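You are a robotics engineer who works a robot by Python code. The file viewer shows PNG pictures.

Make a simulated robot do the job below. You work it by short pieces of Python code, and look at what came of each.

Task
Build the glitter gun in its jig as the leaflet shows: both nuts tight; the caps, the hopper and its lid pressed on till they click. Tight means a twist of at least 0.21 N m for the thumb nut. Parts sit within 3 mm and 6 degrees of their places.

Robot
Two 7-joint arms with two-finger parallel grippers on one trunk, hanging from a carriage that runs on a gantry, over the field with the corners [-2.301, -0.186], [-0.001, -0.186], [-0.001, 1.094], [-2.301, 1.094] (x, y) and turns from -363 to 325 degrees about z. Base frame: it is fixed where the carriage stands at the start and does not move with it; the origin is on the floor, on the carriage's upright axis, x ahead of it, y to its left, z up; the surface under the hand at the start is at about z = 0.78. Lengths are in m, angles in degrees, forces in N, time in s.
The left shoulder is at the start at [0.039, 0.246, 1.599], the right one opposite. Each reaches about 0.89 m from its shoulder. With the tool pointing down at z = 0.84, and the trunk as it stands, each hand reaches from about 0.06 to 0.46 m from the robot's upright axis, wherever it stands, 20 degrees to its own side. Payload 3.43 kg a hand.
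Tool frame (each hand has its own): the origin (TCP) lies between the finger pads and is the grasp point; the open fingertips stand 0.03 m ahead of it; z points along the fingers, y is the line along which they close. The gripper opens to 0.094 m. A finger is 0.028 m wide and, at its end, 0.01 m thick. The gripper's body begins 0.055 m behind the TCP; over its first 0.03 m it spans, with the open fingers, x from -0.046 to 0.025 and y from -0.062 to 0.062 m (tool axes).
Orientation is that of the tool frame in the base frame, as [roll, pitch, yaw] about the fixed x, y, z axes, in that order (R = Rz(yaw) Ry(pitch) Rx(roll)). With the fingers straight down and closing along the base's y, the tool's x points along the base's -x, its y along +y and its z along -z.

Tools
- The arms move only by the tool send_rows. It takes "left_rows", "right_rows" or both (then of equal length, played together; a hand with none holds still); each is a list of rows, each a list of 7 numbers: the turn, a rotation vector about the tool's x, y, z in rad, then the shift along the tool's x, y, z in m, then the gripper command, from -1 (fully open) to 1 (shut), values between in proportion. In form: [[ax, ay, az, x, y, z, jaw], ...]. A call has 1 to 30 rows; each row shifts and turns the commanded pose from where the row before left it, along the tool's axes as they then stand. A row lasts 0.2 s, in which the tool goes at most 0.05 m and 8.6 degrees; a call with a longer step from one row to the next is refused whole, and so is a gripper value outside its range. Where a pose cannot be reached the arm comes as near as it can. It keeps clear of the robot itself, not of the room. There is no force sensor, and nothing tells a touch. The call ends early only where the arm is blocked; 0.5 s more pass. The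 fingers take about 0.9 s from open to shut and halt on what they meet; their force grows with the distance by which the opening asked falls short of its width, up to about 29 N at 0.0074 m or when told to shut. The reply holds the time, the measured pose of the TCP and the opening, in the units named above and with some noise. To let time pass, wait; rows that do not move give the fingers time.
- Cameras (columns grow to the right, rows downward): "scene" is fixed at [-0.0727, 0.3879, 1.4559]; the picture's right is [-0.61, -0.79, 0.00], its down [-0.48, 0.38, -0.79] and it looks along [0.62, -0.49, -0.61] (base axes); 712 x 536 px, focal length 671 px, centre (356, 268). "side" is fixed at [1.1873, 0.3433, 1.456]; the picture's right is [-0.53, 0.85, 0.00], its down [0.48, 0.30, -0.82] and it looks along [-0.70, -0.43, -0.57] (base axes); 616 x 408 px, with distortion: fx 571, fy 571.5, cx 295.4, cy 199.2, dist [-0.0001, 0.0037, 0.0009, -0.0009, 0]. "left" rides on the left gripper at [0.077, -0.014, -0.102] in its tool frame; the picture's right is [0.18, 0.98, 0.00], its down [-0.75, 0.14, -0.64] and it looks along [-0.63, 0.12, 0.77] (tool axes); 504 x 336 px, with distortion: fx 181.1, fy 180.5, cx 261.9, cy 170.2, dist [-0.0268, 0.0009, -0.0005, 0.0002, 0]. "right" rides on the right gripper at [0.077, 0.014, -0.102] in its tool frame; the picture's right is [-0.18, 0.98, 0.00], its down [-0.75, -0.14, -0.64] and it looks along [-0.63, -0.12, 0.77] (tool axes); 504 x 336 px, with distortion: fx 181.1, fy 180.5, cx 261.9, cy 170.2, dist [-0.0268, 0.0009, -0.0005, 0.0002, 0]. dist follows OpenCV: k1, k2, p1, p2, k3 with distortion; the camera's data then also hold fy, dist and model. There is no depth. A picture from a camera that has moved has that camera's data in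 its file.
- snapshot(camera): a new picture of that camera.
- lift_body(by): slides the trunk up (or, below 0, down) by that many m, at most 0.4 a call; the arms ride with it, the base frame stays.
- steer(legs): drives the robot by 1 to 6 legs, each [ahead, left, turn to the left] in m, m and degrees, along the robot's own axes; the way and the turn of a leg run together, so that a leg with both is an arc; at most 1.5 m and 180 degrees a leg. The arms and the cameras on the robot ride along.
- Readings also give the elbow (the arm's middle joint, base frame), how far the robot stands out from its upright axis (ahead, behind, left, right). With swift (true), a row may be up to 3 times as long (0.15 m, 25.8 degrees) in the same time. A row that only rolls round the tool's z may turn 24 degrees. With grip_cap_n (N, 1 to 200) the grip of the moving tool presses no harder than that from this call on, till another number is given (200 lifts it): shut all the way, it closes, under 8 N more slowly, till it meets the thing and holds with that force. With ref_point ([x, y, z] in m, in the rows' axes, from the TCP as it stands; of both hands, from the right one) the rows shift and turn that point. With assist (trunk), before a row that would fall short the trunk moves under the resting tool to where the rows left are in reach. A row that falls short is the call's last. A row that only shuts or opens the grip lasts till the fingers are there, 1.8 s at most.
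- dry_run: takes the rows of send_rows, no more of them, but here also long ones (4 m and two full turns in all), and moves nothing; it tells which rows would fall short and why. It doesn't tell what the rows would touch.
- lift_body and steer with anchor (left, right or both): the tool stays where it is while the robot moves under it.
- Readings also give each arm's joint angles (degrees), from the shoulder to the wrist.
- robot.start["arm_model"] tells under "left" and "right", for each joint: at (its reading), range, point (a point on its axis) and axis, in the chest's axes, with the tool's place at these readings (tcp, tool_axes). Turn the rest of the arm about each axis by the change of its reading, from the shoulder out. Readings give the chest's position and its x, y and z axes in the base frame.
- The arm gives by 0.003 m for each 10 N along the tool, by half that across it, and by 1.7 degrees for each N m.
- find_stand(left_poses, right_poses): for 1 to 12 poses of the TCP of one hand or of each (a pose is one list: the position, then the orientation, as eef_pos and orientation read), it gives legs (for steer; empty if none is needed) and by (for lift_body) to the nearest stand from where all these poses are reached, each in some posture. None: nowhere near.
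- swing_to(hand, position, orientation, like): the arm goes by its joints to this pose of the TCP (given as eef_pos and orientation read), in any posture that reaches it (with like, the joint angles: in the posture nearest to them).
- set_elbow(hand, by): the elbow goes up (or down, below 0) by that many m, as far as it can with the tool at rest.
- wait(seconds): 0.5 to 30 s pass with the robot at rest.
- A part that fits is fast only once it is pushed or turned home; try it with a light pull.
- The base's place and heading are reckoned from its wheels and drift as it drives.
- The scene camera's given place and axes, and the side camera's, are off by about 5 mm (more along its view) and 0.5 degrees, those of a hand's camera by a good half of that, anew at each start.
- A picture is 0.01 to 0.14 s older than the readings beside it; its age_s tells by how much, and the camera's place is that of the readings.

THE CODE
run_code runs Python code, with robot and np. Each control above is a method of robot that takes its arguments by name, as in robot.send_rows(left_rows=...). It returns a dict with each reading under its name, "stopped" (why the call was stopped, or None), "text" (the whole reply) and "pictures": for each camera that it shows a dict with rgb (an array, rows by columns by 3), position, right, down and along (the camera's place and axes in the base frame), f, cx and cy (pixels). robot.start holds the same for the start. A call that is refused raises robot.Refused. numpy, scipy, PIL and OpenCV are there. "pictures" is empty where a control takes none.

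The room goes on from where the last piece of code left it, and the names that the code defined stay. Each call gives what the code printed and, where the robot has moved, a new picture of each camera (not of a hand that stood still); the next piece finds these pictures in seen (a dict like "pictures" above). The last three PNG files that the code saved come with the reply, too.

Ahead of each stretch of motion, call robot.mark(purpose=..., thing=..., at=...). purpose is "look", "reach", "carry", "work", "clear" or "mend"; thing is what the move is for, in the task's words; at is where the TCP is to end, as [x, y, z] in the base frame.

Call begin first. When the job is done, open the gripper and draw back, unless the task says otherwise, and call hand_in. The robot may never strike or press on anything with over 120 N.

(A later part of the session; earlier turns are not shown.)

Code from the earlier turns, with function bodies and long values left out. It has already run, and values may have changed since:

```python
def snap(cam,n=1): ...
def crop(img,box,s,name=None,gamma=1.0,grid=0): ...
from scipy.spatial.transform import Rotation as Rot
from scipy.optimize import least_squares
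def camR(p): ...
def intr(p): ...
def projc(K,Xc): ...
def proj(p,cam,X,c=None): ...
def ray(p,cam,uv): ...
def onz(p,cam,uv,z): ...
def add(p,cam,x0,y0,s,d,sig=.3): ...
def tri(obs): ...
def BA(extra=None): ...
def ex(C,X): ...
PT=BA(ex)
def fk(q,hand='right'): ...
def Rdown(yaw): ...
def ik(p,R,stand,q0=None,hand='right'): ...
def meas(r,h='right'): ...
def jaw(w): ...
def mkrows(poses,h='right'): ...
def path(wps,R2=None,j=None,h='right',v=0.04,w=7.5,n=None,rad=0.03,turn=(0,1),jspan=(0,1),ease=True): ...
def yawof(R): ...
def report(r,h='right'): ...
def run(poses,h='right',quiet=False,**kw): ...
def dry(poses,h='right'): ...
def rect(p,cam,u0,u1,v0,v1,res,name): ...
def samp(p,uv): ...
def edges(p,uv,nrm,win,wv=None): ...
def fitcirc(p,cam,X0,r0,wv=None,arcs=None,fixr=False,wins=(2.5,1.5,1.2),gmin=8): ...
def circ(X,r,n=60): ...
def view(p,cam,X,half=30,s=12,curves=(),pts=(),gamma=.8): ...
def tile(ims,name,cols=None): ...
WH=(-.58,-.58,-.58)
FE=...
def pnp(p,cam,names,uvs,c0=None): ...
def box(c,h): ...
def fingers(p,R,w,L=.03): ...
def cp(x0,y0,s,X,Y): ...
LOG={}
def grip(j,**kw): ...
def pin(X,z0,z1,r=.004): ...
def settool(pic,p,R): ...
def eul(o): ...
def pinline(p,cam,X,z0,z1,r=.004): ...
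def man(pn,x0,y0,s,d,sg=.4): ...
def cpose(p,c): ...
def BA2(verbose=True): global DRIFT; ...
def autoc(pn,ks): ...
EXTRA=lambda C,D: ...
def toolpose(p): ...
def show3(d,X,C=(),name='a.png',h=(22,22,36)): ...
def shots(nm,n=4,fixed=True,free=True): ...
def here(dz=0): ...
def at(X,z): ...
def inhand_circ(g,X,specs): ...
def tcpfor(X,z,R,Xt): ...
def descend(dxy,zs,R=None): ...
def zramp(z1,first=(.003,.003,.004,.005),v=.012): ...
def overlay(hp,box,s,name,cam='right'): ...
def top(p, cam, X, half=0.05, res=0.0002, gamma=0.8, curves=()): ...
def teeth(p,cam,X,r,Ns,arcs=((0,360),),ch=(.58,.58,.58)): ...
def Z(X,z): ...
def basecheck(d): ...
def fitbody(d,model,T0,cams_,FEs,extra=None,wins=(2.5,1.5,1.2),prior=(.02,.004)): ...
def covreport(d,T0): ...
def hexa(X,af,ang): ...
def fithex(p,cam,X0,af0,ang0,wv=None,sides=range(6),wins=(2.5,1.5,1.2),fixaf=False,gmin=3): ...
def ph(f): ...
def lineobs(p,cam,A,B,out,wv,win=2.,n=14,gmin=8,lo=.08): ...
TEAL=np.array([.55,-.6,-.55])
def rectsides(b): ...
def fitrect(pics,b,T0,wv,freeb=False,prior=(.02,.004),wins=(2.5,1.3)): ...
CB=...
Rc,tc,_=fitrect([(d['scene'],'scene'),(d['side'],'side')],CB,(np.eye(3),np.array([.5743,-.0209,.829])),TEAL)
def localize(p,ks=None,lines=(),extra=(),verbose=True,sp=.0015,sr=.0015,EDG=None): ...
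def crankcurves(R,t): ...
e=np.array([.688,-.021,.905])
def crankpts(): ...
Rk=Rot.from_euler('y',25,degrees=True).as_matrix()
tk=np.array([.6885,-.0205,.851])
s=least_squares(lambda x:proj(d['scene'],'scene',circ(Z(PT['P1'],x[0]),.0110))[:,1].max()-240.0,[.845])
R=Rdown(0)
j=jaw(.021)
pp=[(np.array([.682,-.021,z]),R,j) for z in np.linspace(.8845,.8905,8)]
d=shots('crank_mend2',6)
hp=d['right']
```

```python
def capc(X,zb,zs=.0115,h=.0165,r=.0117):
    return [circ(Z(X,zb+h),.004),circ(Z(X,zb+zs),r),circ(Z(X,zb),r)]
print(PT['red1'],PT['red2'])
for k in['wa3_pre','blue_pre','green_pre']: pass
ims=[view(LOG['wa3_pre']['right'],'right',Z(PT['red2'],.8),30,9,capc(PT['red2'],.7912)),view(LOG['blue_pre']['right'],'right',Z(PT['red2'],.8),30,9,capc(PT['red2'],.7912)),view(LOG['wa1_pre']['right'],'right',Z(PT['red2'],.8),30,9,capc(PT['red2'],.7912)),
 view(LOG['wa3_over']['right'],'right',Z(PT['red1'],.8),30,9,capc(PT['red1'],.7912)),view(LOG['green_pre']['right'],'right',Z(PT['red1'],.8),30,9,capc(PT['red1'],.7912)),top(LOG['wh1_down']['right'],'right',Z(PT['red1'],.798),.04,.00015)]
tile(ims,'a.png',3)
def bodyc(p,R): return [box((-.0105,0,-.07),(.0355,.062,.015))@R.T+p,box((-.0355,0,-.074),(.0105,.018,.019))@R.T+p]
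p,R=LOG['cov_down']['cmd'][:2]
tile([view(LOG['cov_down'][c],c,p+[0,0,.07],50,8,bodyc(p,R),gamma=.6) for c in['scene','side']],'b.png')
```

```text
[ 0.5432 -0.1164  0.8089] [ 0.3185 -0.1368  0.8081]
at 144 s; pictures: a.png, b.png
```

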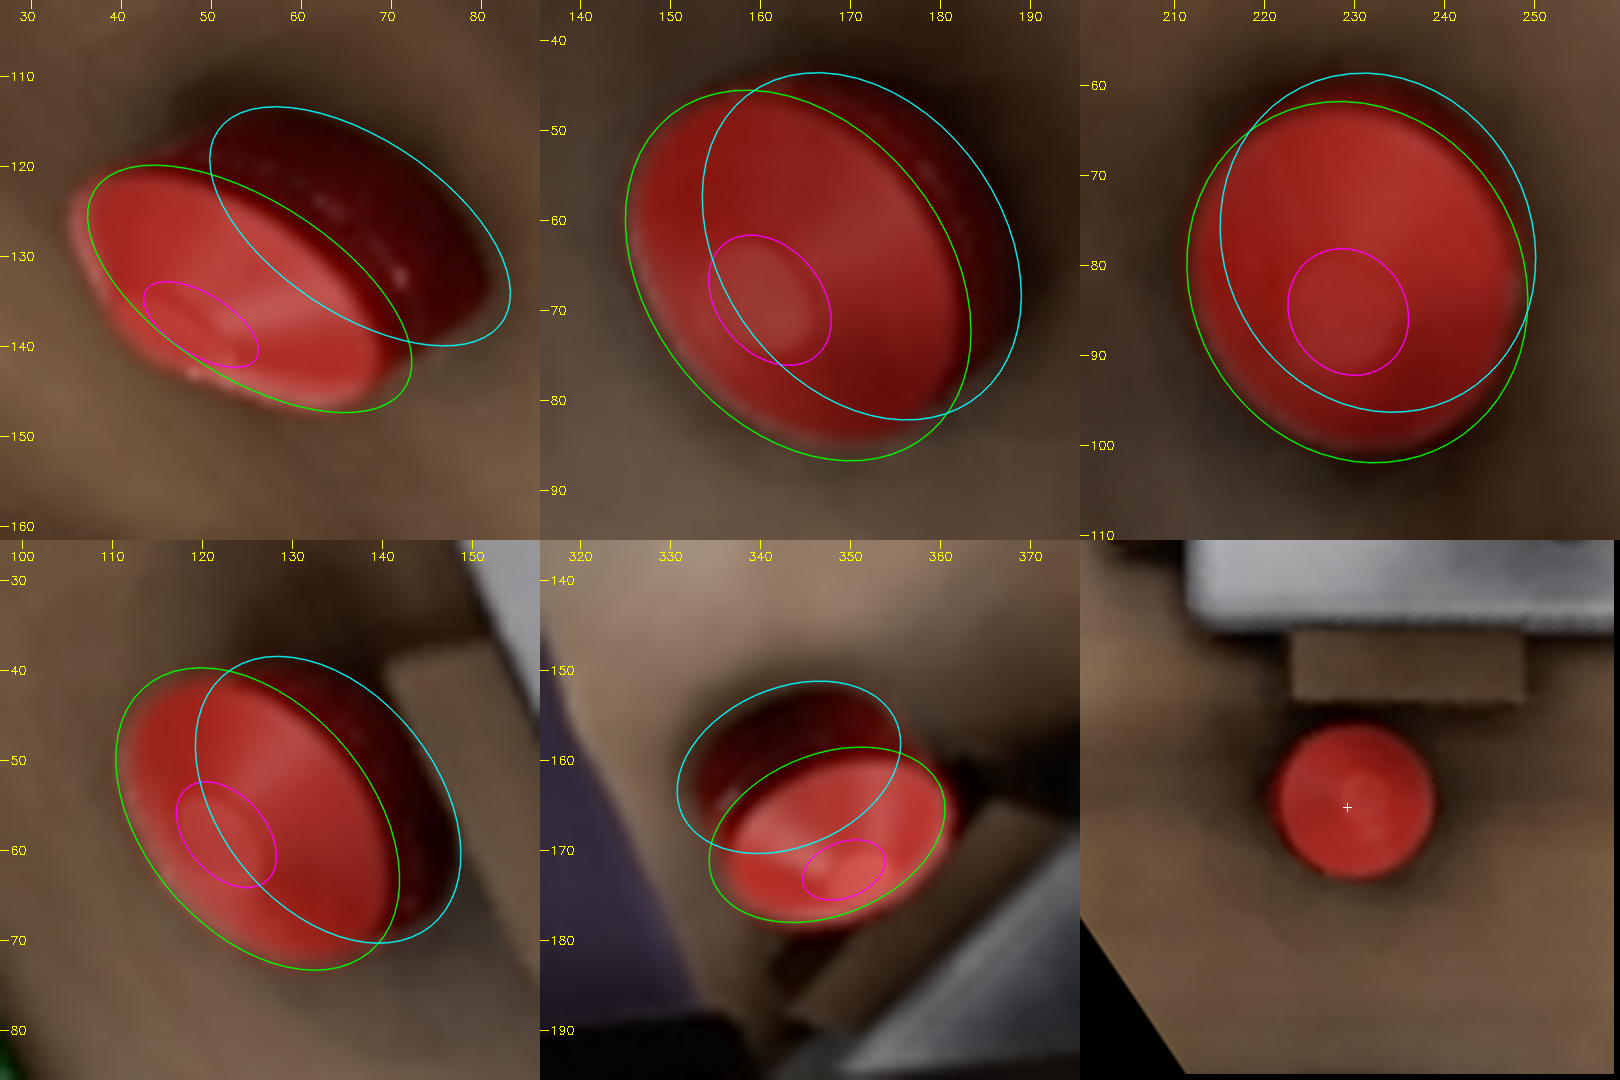

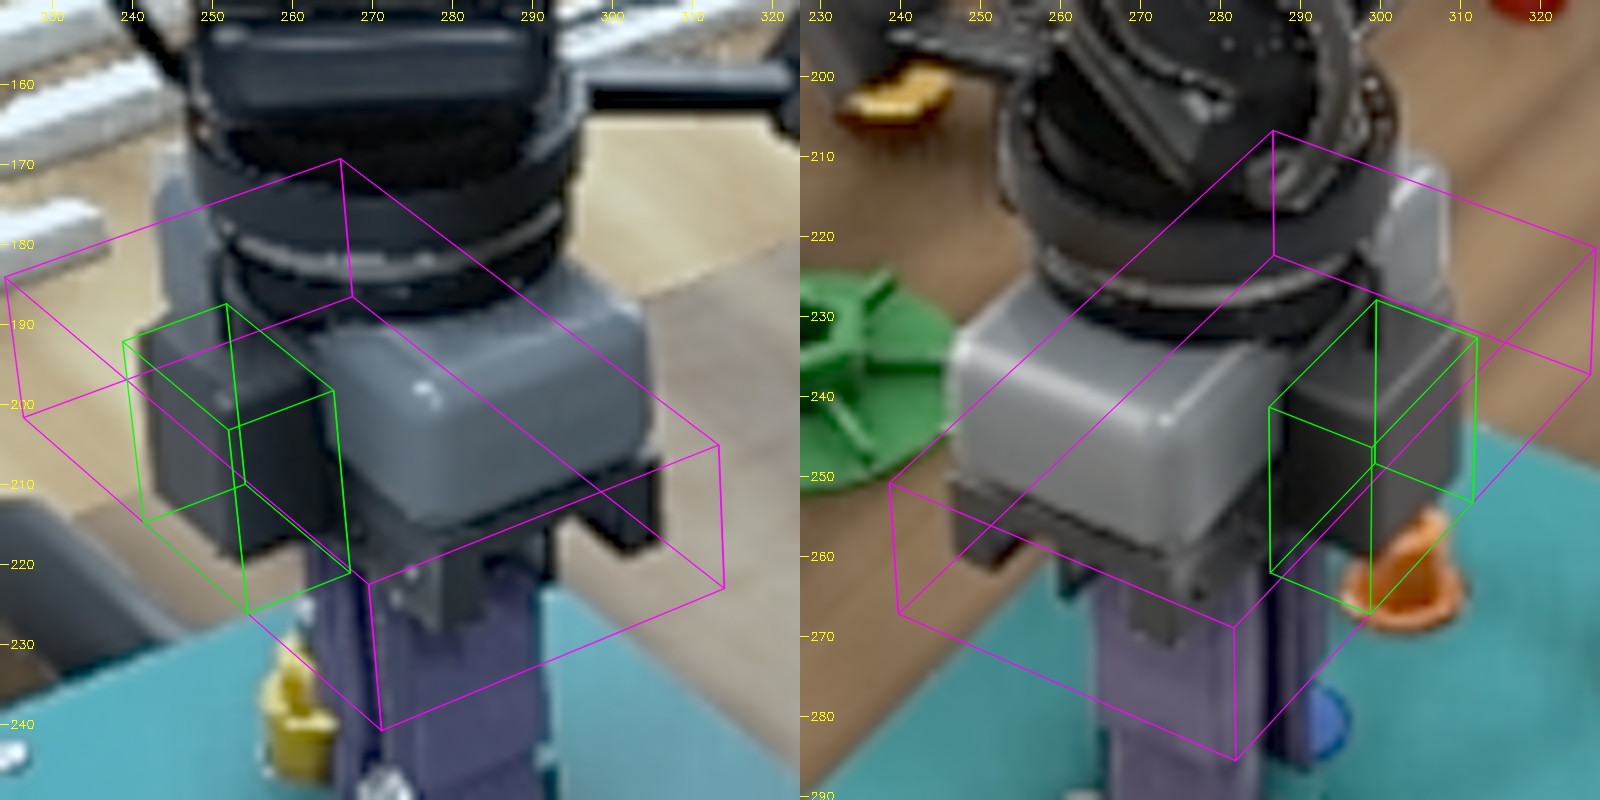

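```python
def crankpose(d,x0=None,show='c.png'):
    # knob top and ring seen in both fixed cameras
    tile([view(d[c],c,np.array([.705,-.021,.858]),24,14,crankcurves(np.eye(3),np.array([.689,-.021,.8455])),gamma=.6) for c in['scene','side']],show)
g_=np.array([.5435,-.1172,.8245])
robot.mark(purpose='reach',thing='first cap',at=list(g_))
pp=path([[*here()[:2],.965],[g_[0]+.002,g_[1]-.004,.965],g_],Rdown(92),j=jaw(.034),rad=.022,turn=(.18,.68),jspan=(.2,.6)); dry(pp); run(pp)
d=shots('red1_pre',6); hp=d['right']
tp,tR=localize(hp,lines=[('Rm',.835,.86)]); print(tR.T@(PT['red1']-tp))
overlay(hp,(40,0,420,220),4,'b.png'); crankpose(d)
```

```text
every row is in reach
t 150.0 pos [ 0.5432 -0.1168  0.8373] err mm [-0.5  0.7  1.1] rot err [-0.   0.1 -0.1] yaw 91.9 w 0.0337 q [50.5, 62.2, -96.6, 88.2, -47.0, -15.9, 64.3] chest 1.4176 
t 150.7 pos [ 0.543  -0.1176  0.8257] err mm [-0.5 -0.4  1.2] rot err [-0.   0.1 -0.1] yaw 91.9 w 0.0337 q [49.5, 61.1, -96.7, 86.3, -45.7, -15.7, 63.6] chest 1.4176 
loc [] edges [3] res 0.07 nu deg [-0. -0.  0.] mm [-0.01 -0.12 -0.13] tcp [ 0.5434 -0.1174  0.8247] sd [0.41 1.1  0.99]
[-0.001   0.0001  0.0158]
at 151 s; pictures: scene, right, side, b.png, c.png
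```

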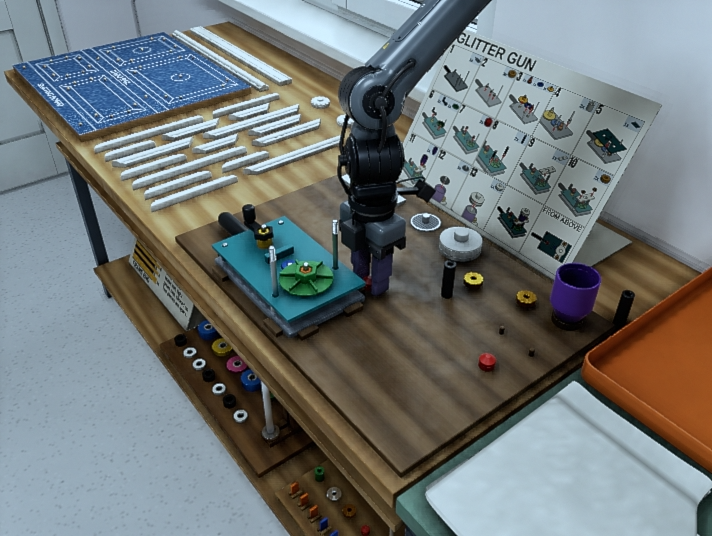

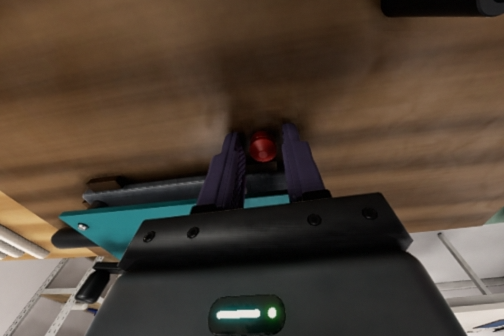

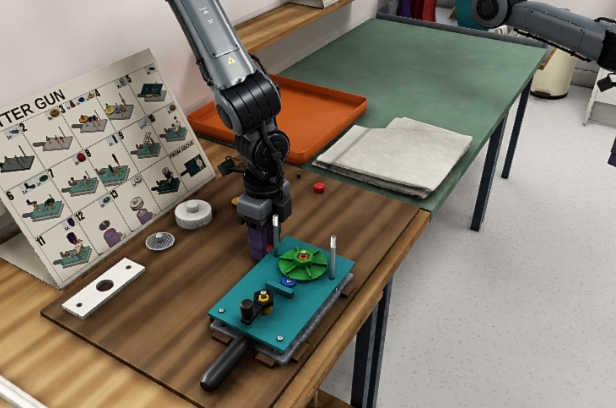

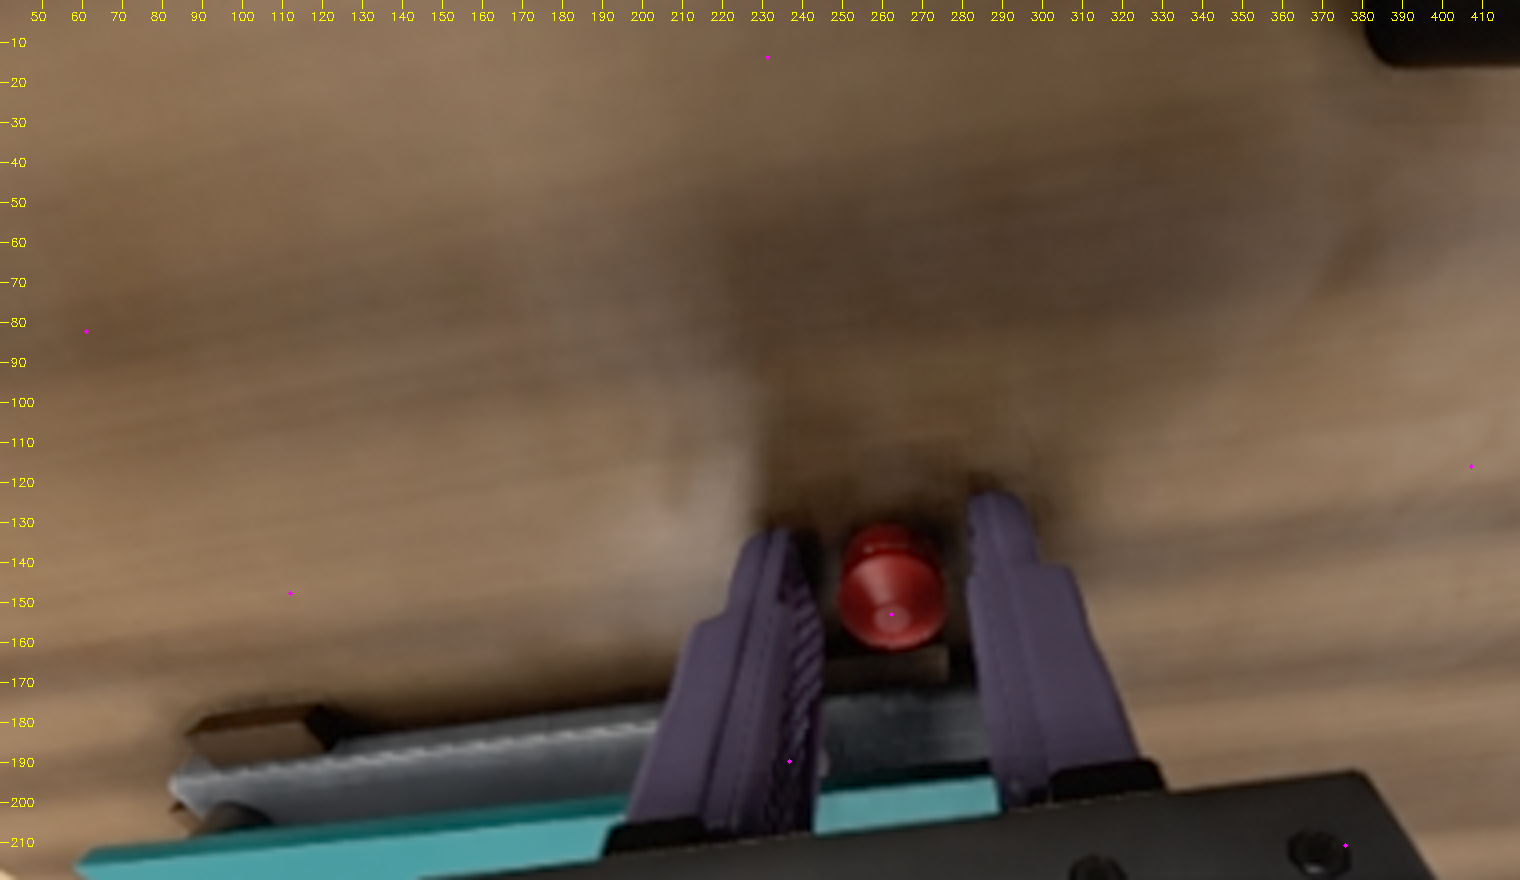

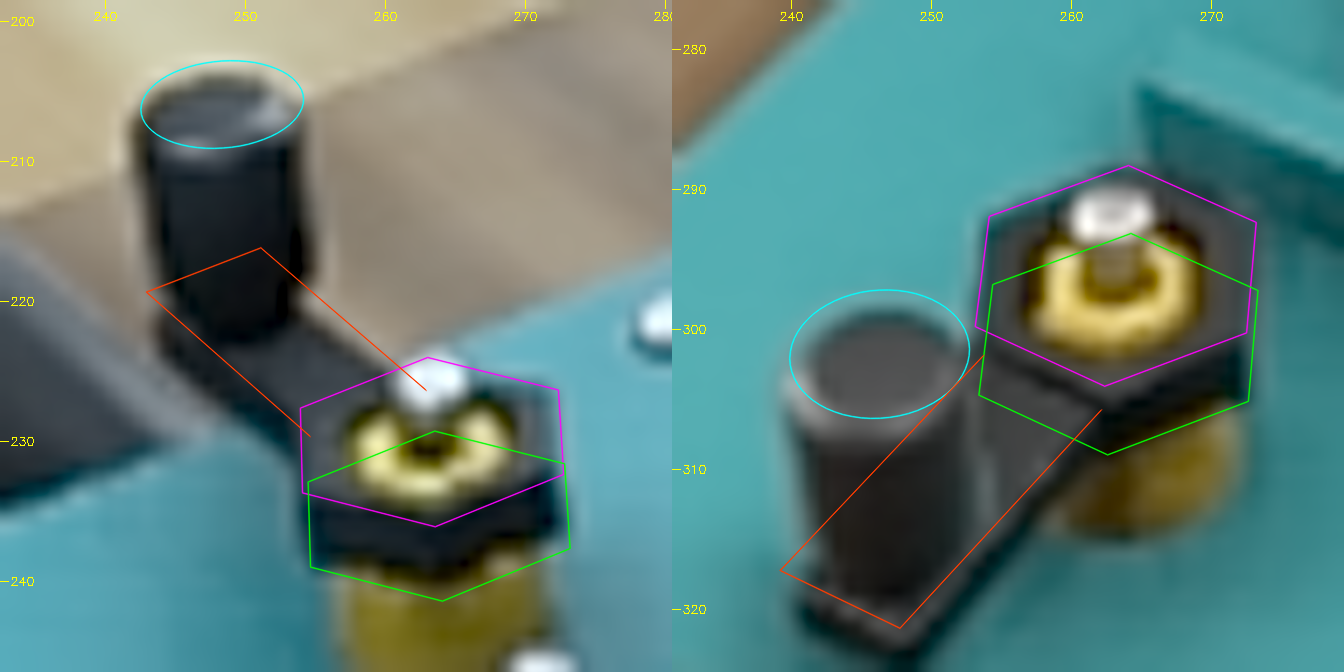

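```python
RD=(-.9,-.3,-.3)
ob=[]
for nm in['wa3_over','green_pre','green_over','org_over','wh1_over','wh1_down','yel_pre','blue_over']:
    p=LOG[nm]['right']; f=fitcirc(p,'right',Z(PT['red1'],.804),.011,RD)
    if f: print(nm,f['X'],round(f['r']*1e3,2),round(f['inl'],2)); 
    if f and f['inl']>.6: ob.append((p,'right',f['uv']))
CAP1=tri(ob); print('shoulder centre',CAP1)
f=fitcirc(hp,'right',CAP1,.011,RD); print(f['X'],f['r'],f['inl'])
extra=[(CAP1,f['uv'],.2)]
tp,tR=localize(hp,extra=extra,sp=.001); Xpre=tR.T@(CAP1-tp); print(Xpre)
grip(1.,grip_cap_n=200)
d=shots('red1_grip',6,fixed=False); g=d['right']; settool(g,*toolpose(hp)); g['nu']=np.zeros(6)
inhand_circ(g,CAP1,[(.011,RD,[(40,140),(220,320)],True)])
Xt=np.array([Xpre[0],0,Xpre[2]]); HS=CAP1[2]-.7912
R=Rdown(15); e=tcpfor(PT['P1'],PT['P1'][2]+.005+HS+Xt[2],R,Xt)
robot.mark(purpose='carry',thing='first cap',at=[e[0],e[1],.889])
pp=path([[*here()[:2],.968],[e[0],e[1],.968],e],R,rad=.022,turn=(.3,.8),w=8.5); dry(pp); run(pp)
d=shots('red1_over',6); hp=d['right']
tp,tR=localize(hp); W=tp+tR@Xt; print('part',W,'pin',PT['P1'],(PT['P1']-W)*1e3)
C=[circ(W,.011),circ(W+[0,0,.0045],.0035),circ(W-[0,0,HS],.0108)]+pin(PT['P1'],.8551,.8635,.0039)
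show3(d,W-[0,0,.01],C,h=(18,18,29))
```

```text
wa3_over [ 0.5433 -0.1159  0.804 ] 10.94 0.9
green_pre [ 0.5429 -0.1155  0.804 ] 10.93 1.0
green_over [ 0.5431 -0.1164  0.804 ] 11.09 0.64
org_over [ 0.5436 -0.1155  0.804 ] 11.08 0.68
wh1_over [ 0.5428 -0.1154  0.804 ] 10.9 0.93
wh1_down [ 0.5433 -0.1156  0.804 ] 10.91 0.94
yel_pre [ 0.5432 -0.1153  0.804 ] 11.03 1.0
blue_over [ 0.5432 -0.116   0.804 ] 10.96 1.0
shoulder centre [ 0.5431 -0.1156  0.8043]
[ 0.543  -0.1157  0.8043] 0.010864706408078515 0.7222222222222222
loc [] edges [3] res 0.03 nu deg [-0. -0.  0.] mm [ 0.13 -0.06 -0.17] tcp [ 0.5435 -0.1174  0.8246] sd [0.17 0.46 0.55]
[-0.0018  0.0003  0.0203]
t 151.4 pos [ 0.543  -0.1176  0.8256] err mm [-0.5 -0.4  1.1] rot err [-0.   0.1 -0.1] yaw 91.9 w 0.0213 q [49.5, 61.0, -96.7, 86.3, -45.7, -15.7, 63.6] chest 1.4176 
  in hand [-1.99  0.25 20.31] r 11.00 inl 0.64
every row is in reach
t 156.6 pos [ 0.6861 -0.0223  0.9026] err mm [-1.2 -0.9  0.6] rot err [-0.17 -0.15  0.1 ] yaw 15.1 w 0.0213 q [60.3, 44.7, -83.7, 51.7, -65.3, -7.1, 124.7] chest 1.4196 
loc ['b3', 'b2', 'b1'] edges [13, 5, 14] res 0.26 nu deg [ 0.2  -0.    0.02] mm [-1.08 -0.01  0.65] tcp [ 0.6859 -0.0216  0.9028] sd [0.33 0.15 0.22]
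part [ 0.6877 -0.0212  0.8825] pin [ 0.689  -0.021   0.8635] [  1.3303   0.2214 -18.9391]
at 157 s; pictures: scene, right, side, a.png
```

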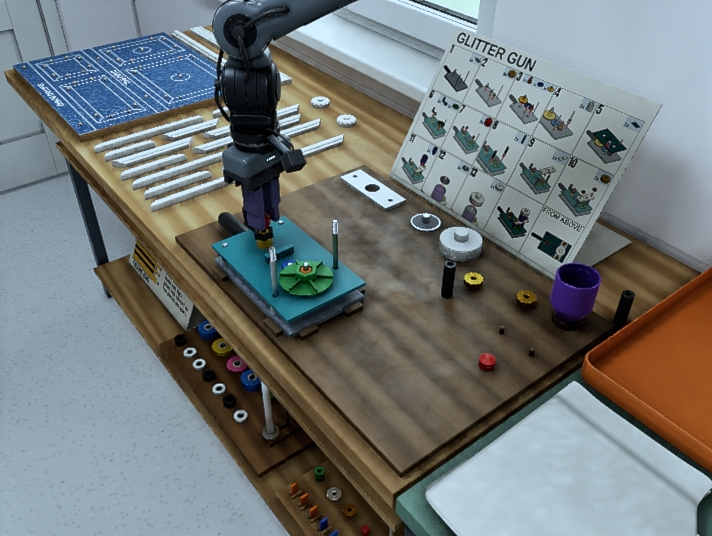

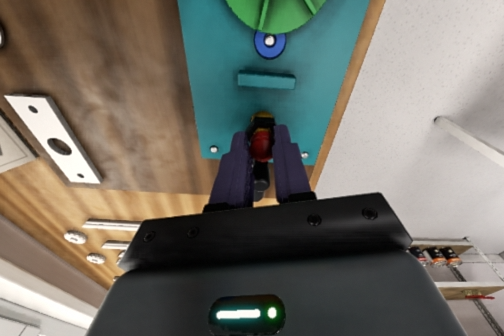

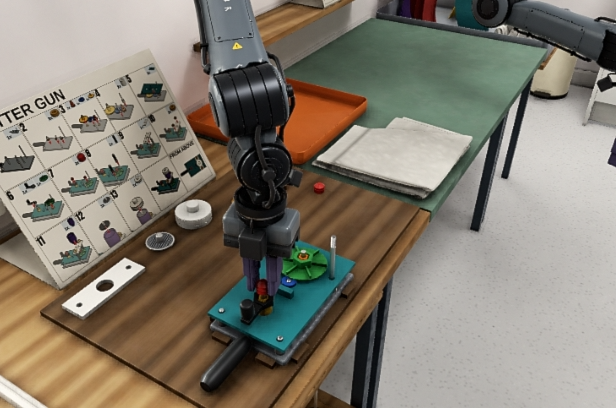

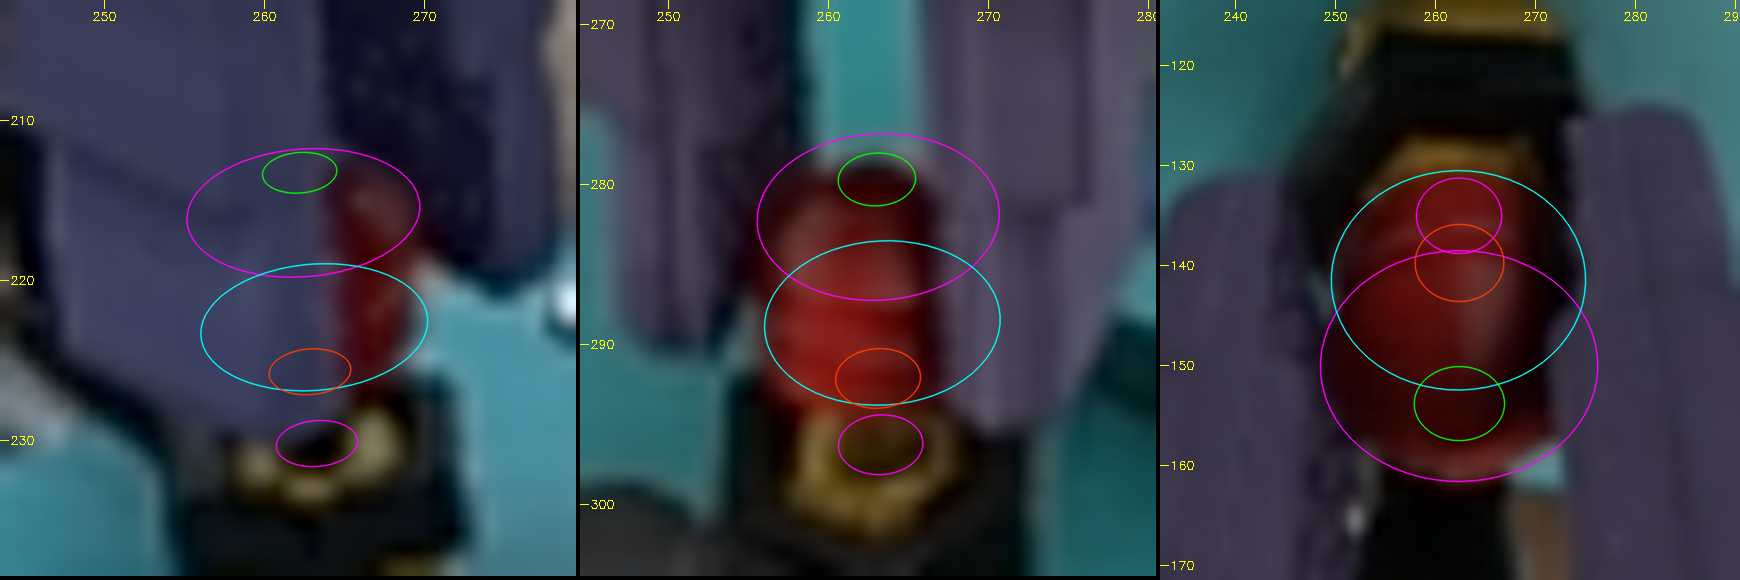

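```python
FE.update(P2=(.0036,WH),Qm=(.0036,WH),Qp=(.0036,WH))
def tipobs(p,ks=('P2','Qm','Qp')):
    out=[]
    for k in ks:
        u=proj(p,'right',PT[k])[0]
        if not(8<u[0]<495 and 8<u[1]<200): continue
        f=fitcirc(p,'right',PT[k]-[0,0,.0004],.0035,WH,wins=(2.2,1.5,1.2),gmin=15)
        if f and f['inl']>.6 and .0028<f['r']<.0042:
            out.append((PT[k]-[0,0,.0004],f['uv'],.2)); print('   tip',k,((f['X']-PT[k])[:2]*1e3).round(2),round(f['r']*1e3,2),round(f['inl'],2))
    return out
for nm in['crank_over','crank_mend0','crank_mend2']:
    print(nm); tipobs(LOG[nm]['right'])
ex=tipobs(hp)
tp,tR=localize(hp,extra=ex); W=tp+tR@Xt; print('part',W,'pin',PT['P1'],(PT['P1']-W)*1e3)
overlay(hp,(180,0,350,180),7,'b.png')
```

```text
crank_over
   tip Qm [ 0.21 -0.13] 3.34 0.86
   tip Qp [0.16 0.26] 3.43 0.93
crank_mend0
   tip P2 [-0.06 -0.41] 3.11 0.86
   tip Qp [0.43 0.34] 3.39 1.0
crank_mend2
   tip P2 [ 0.17 -0.48] 3.14 0.89
   tip Qp [0.55 0.36] 3.53 0.96
   tip P2 [-0.52 -0.27] 3.13 0.78
   tip Qm [ 0.2  -0.22] 3.36 0.93
   tip Qp [0.23 0.52] 3.38 1.0
loc ['b3', 'b2', 'b1'] edges [13, 5, 14] res 0.40 nu deg [0.16 0.02 0.01] mm [-0.99  0.08  0.5 ] tcp [ 0.686  -0.0216  0.9026] sd [0.3  0.15 0.23]
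part [ 0.6878 -0.0211  0.8823] pin [ 0.689  -0.021   0.8635] [  1.2498   0.1411 -18.7821]
at 157 s; pictures: b.png
```

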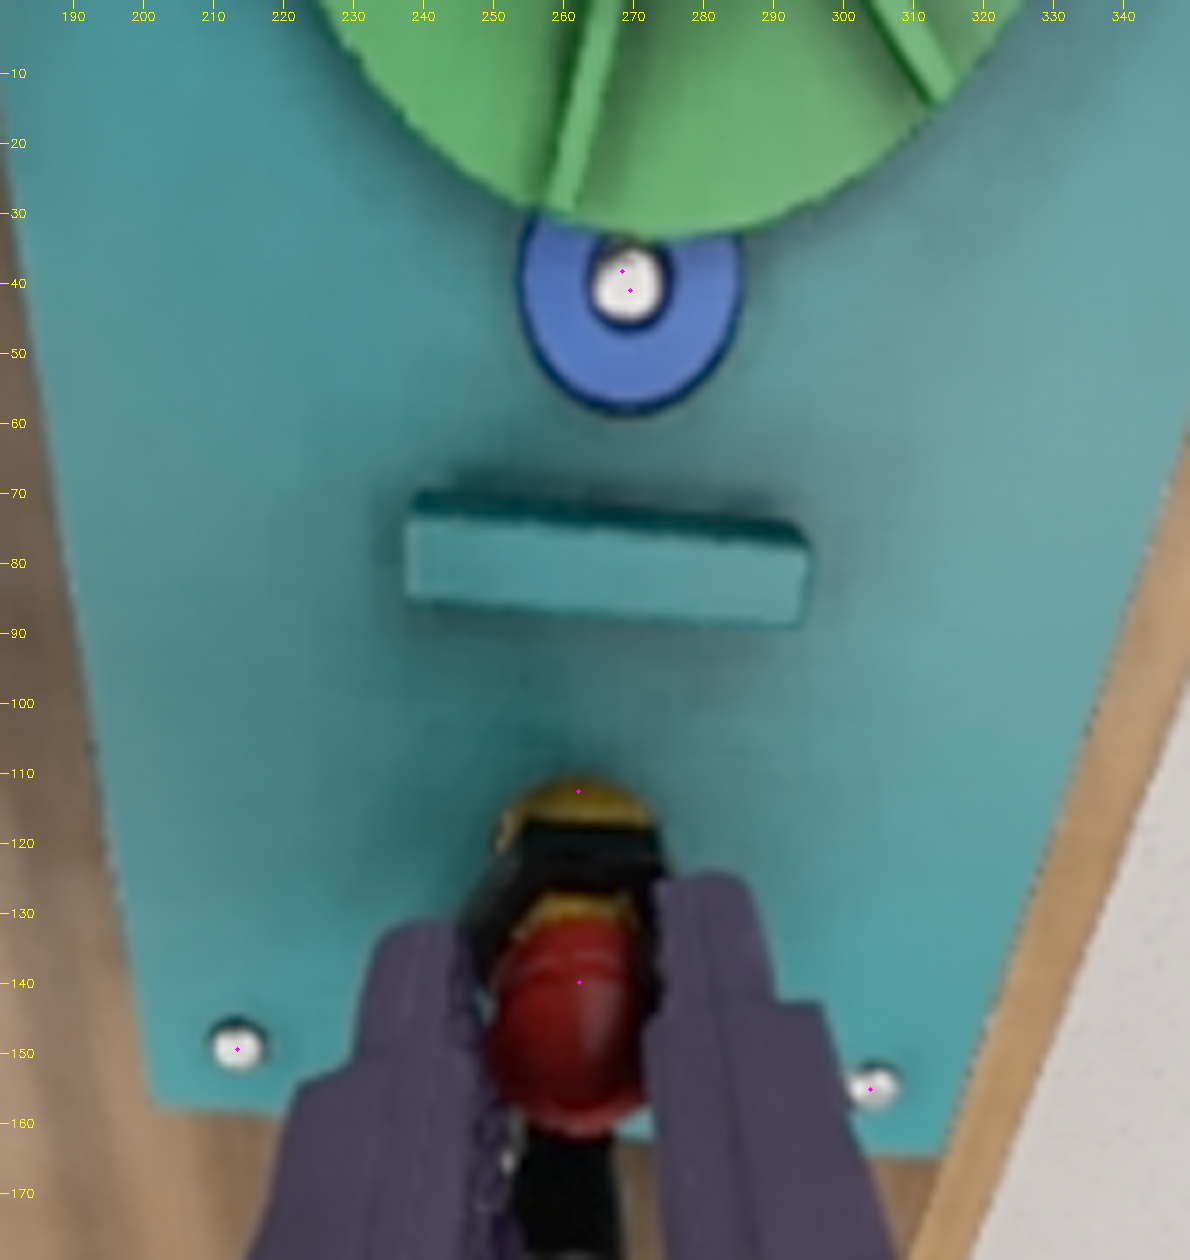

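```python
def capstate(nm,P,show=True,lines=()):
    d=shots(nm,6); hp=d['right']; localize(hp,verbose=False,lines=lines,sp=.003)
    import io,contextlib
    with contextlib.redirect_stdout(io.StringIO()): ex=tipobs(hp)
    tp,tR=localize(hp,extra=ex,sp=.004,lines=lines); W=tp+tR@Xt
    print(nm,'cap bottom %.4f'%(W[2]-HS),'off',((PT[P]-W)[:2]*1e3).round(2),'give mm %.1f'%((tp[2]-here()[2])*1e3))
    if show: show3(d,W-[0,0,.01],[circ(W,.011),circ(W+[0,0,.0045],.0035),circ(W-[0,0,HS],.0108)],h=(18,18,29))
    return d,W
z=here()[2]
r=run(descend((.0009,.0001),[z-.0015,z-.003,z-.0042]))
d,W=capstate('red1_a','P1')
dxy=(PT['P1']-W)[:2]; assert np.linalg.norm(dxy)<.0015
z=here()[2]
r=run(descend(dxy*.7,[z-.001,z-.0025,z-.004,z-.0055,z-.007]))
d,W=capstate('red1_b','P1')
```

```text
t 157.5 pos [ 0.6892 -0.0208  0.8989] err mm [1.  0.5 1.1] rot err [-0.17 -0.15  0.1 ] yaw 15.1 w 0.0213 q [60.1, 44.0, -83.9, 50.2, -64.8, -6.7, 124.0] chest 1.4195 
loc ['b3', 'b2', 'b1'] edges [13, 5, 14] res 0.38 nu deg [ 0.16  0.03 -0.04] mm [-0.12 -0.45  0.64] tcp [ 0.6883 -0.0216  0.8987] sd [0.2  0.13 0.19]
red1_a cap bottom 0.8653 off [-1.06  0.22] give mm 0.9
t 158.8 pos [ 0.6867 -0.0226  0.8921] err mm [-0.8 -1.4  1.3] rot err [-0.17 -0.15  0.1 ] yaw 15.1 w 0.0213 q [59.6, 43.3, -84.0, 49.0, -64.1, -6.5, 123.5] chest 1.4196 
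loc ['b3', 'b2', 'b1'] edges [13, 5, 14] res 0.26 nu deg [ 0.11  0.15 -0.06] mm [ 0.33 -0.15  0.34] tcp [ 0.6876 -0.0217  0.8914] sd [0.21 0.13 0.19]
red1_b cap bottom 0.8580 off [-0.29  0.28] give mm 0.7
at 159 s; pictures: scene, right, side, a.png
```

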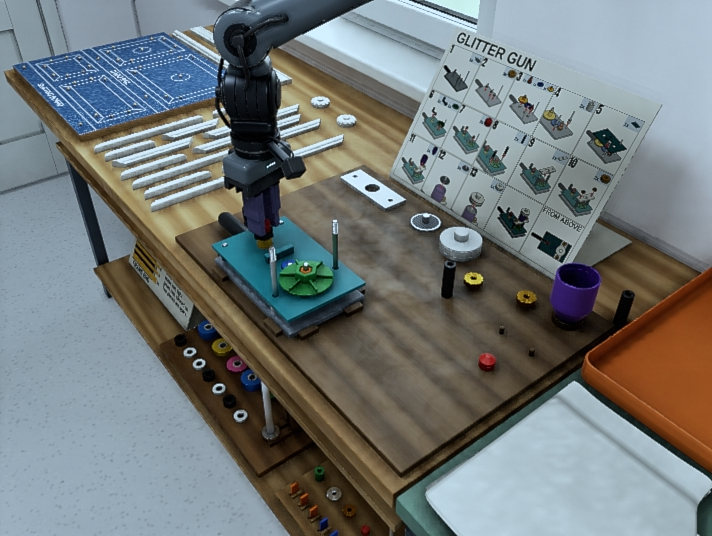

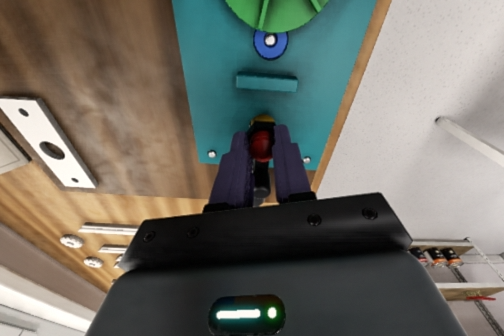

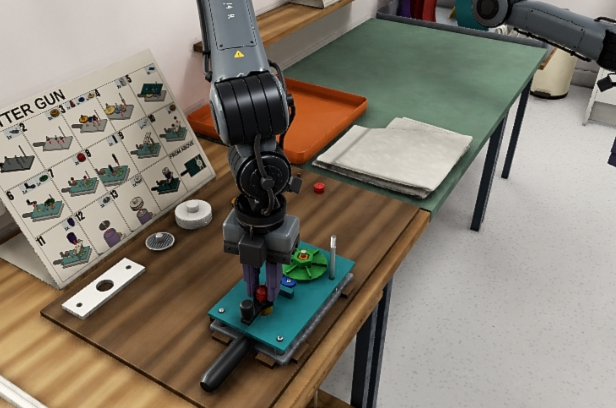

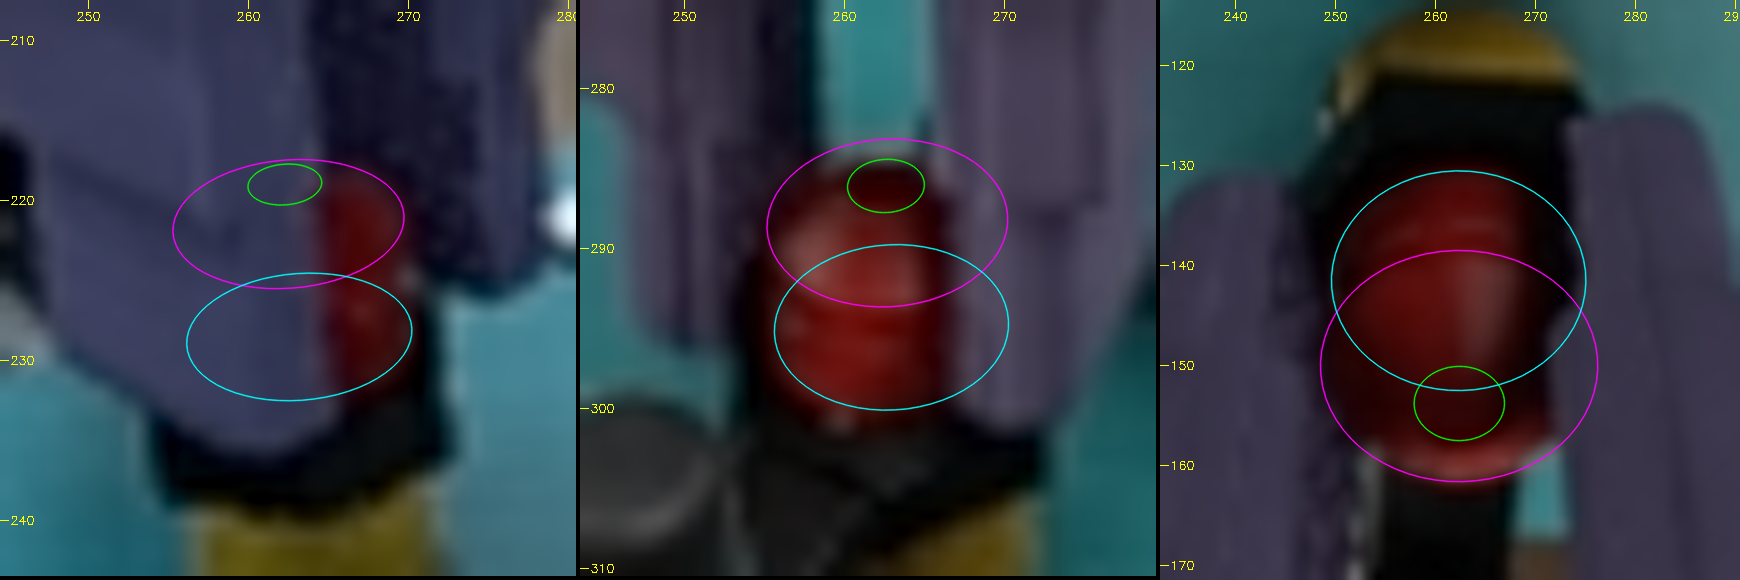

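```python
robot.mark(purpose='work',thing='first cap',at=[*here(-.003)])
z=here()[2]
r=run(descend((0,0),[z-.0015*i for i in range(1,7)]))
d,W=capstate('red1_c','P1')
```

```text
t 160.4 pos [ 0.6878 -0.0213  0.889 ] err mm [ 0.3 -0.1  7.2] rot err [-0.1  -0.03 -0.1 ] yaw 14.9 w 0.0214 q [59.4, 42.7, -84.0, 47.9, -64.0, -6.2, 123.0] chest 1.4196 
loc ['b3', 'b2', 'b1'] edges [13, 5, 14] res 0.46 nu deg [0.01 0.21 0.14] mm [ 0.22 -0.32  5.54] tcp [ 0.6878 -0.0215  0.8891] sd [0.19 0.11 0.17]
red1_c cap bottom 0.8557 off [-0.39  0.13] give mm 7.3
at 160 s; pictures: scene, side, a.png
```

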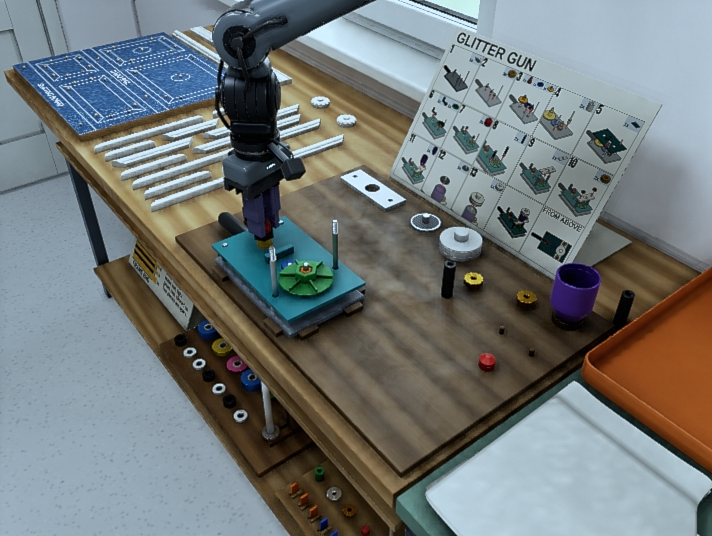

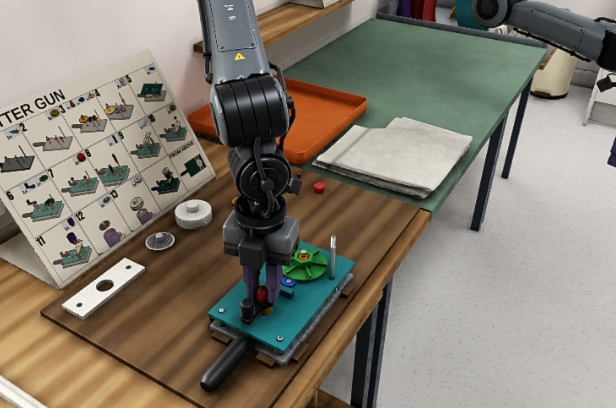

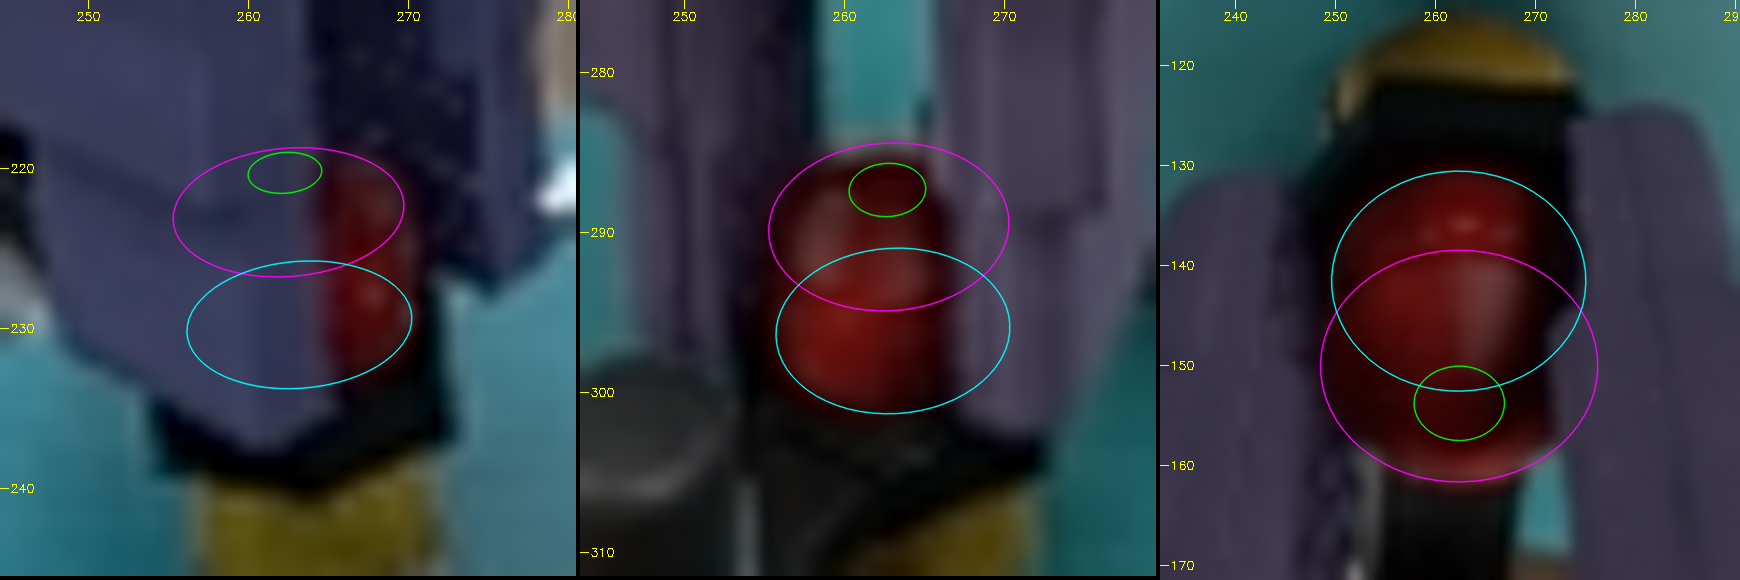

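```python
z=here()[2]
r=run(descend((0,0),[z+.003,z+.006,z+.008,z+.0098]))
d,W=capstate('red1_pull','P1')
fitrect([(d['scene'],'scene'),(d['side'],'side')],CB,(Rc,tc),TEAL);
```

```text
t 161.7 pos [ 0.6886 -0.0215  0.8944] err mm [ 1.1 -0.3  2.8] rot err [-0.07 -0.12 -0.1 ] yaw 14.9 w 0.0213 q [59.5, 43.5, -83.6, 49.3, -64.3, -6.8, 123.5] chest 1.4196 
loc ['b3', 'b2', 'b1'] edges [13, 5, 14] res 0.27 nu deg [0.01 0.03 0.14] mm [-0.55 -0.17  0.42] tcp [ 0.6872 -0.0214  0.8927] sd [0.16 0.11 0.17]
red1_pull cap bottom 0.8593 off [0.08 0.02] give mm 1.1
rect n 94 med res 0.06 t [ 0.5743 -0.021   0.8287] rot [ 0.04  0.05 -0.25] [-0.055   0.1652 -0.068   0.0683]
at 162 s; pictures: scene, right, side, a.png
```

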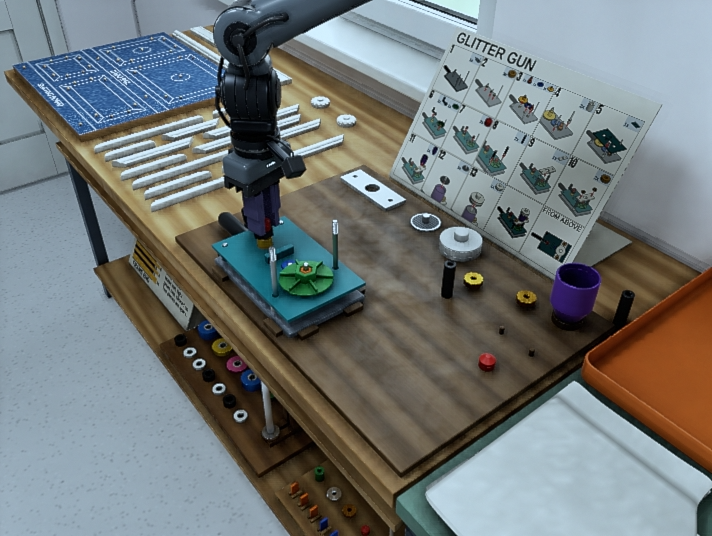

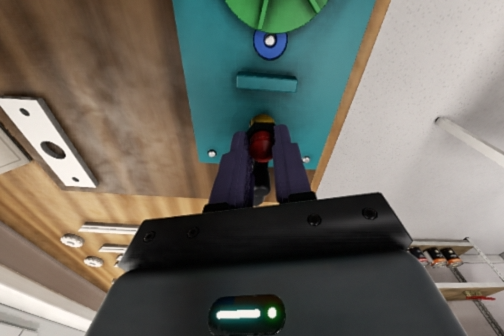

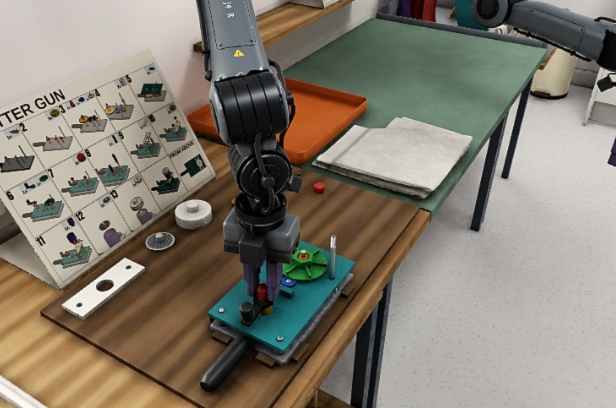

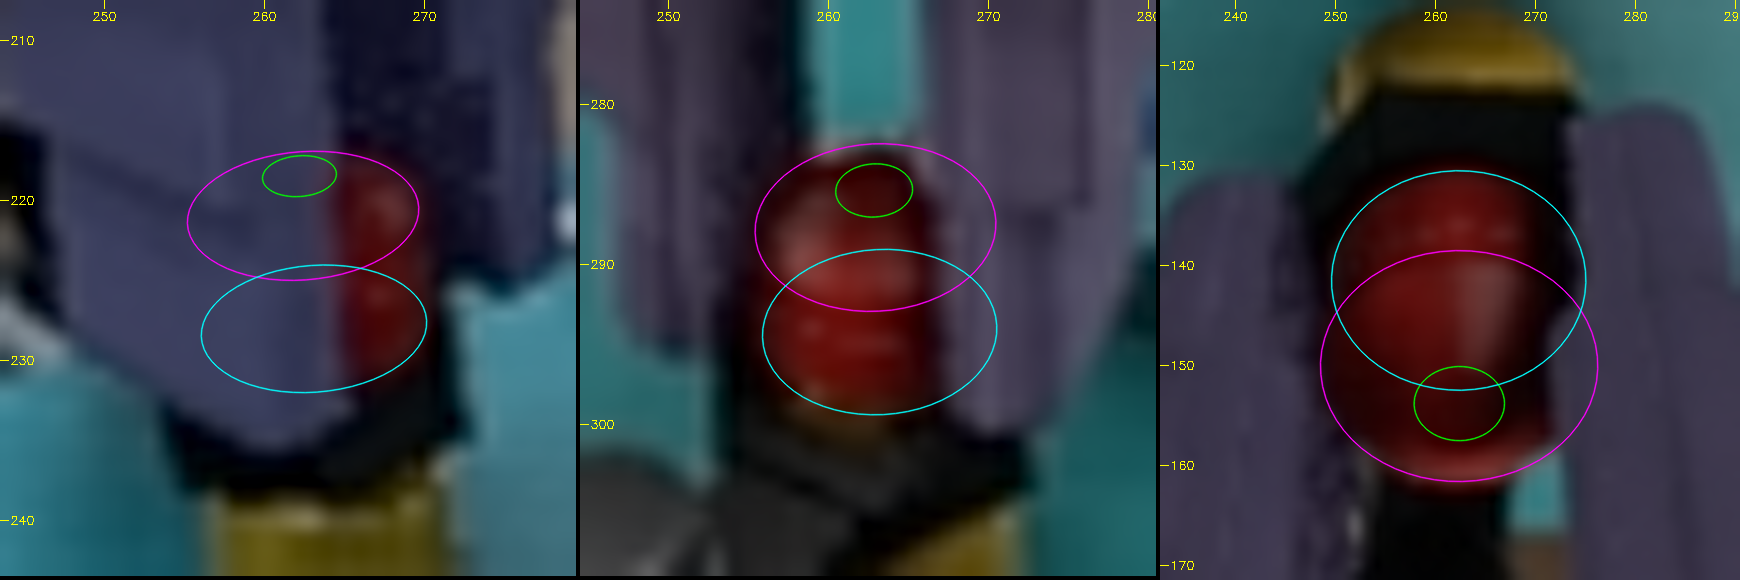

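```python
robot.mark(purpose='work',thing='first cap',at=[*here(-.003)])
z=here()[2]; zs=[z-.0015,z-.003,z-.005,z-.0075,z-.010,z-.012,z-.014,z-.0155,z-.0155]
r=run(descend((-.0001,0),zs))
d,W=capstate('red1_d','P1'); crankpose(d)
```

```text
t 163.6 pos [ 0.6876 -0.0219  0.8868] err mm [ 0.2 -0.7 10.7] rot err [ 0.04  0.22 -0.  ] yaw 15.0 w 0.0213 q [59.0, 42.3, -83.6, 47.1, -63.7, -6.2, 122.5] chest 1.4187 
loc ['b3', 'b2', 'b1'] edges [13, 5, 14] res 0.44 nu deg [-0.07  0.01  0.03] mm [1.18 0.01 7.78] tcp [ 0.6886 -0.0213  0.8865] sd [0.17 0.12 0.18]
red1_d cap bottom 0.8531 off [-1.2  -0.07] give mm 10.5
at 164 s; pictures: scene, right, side, a.png, c.png
```

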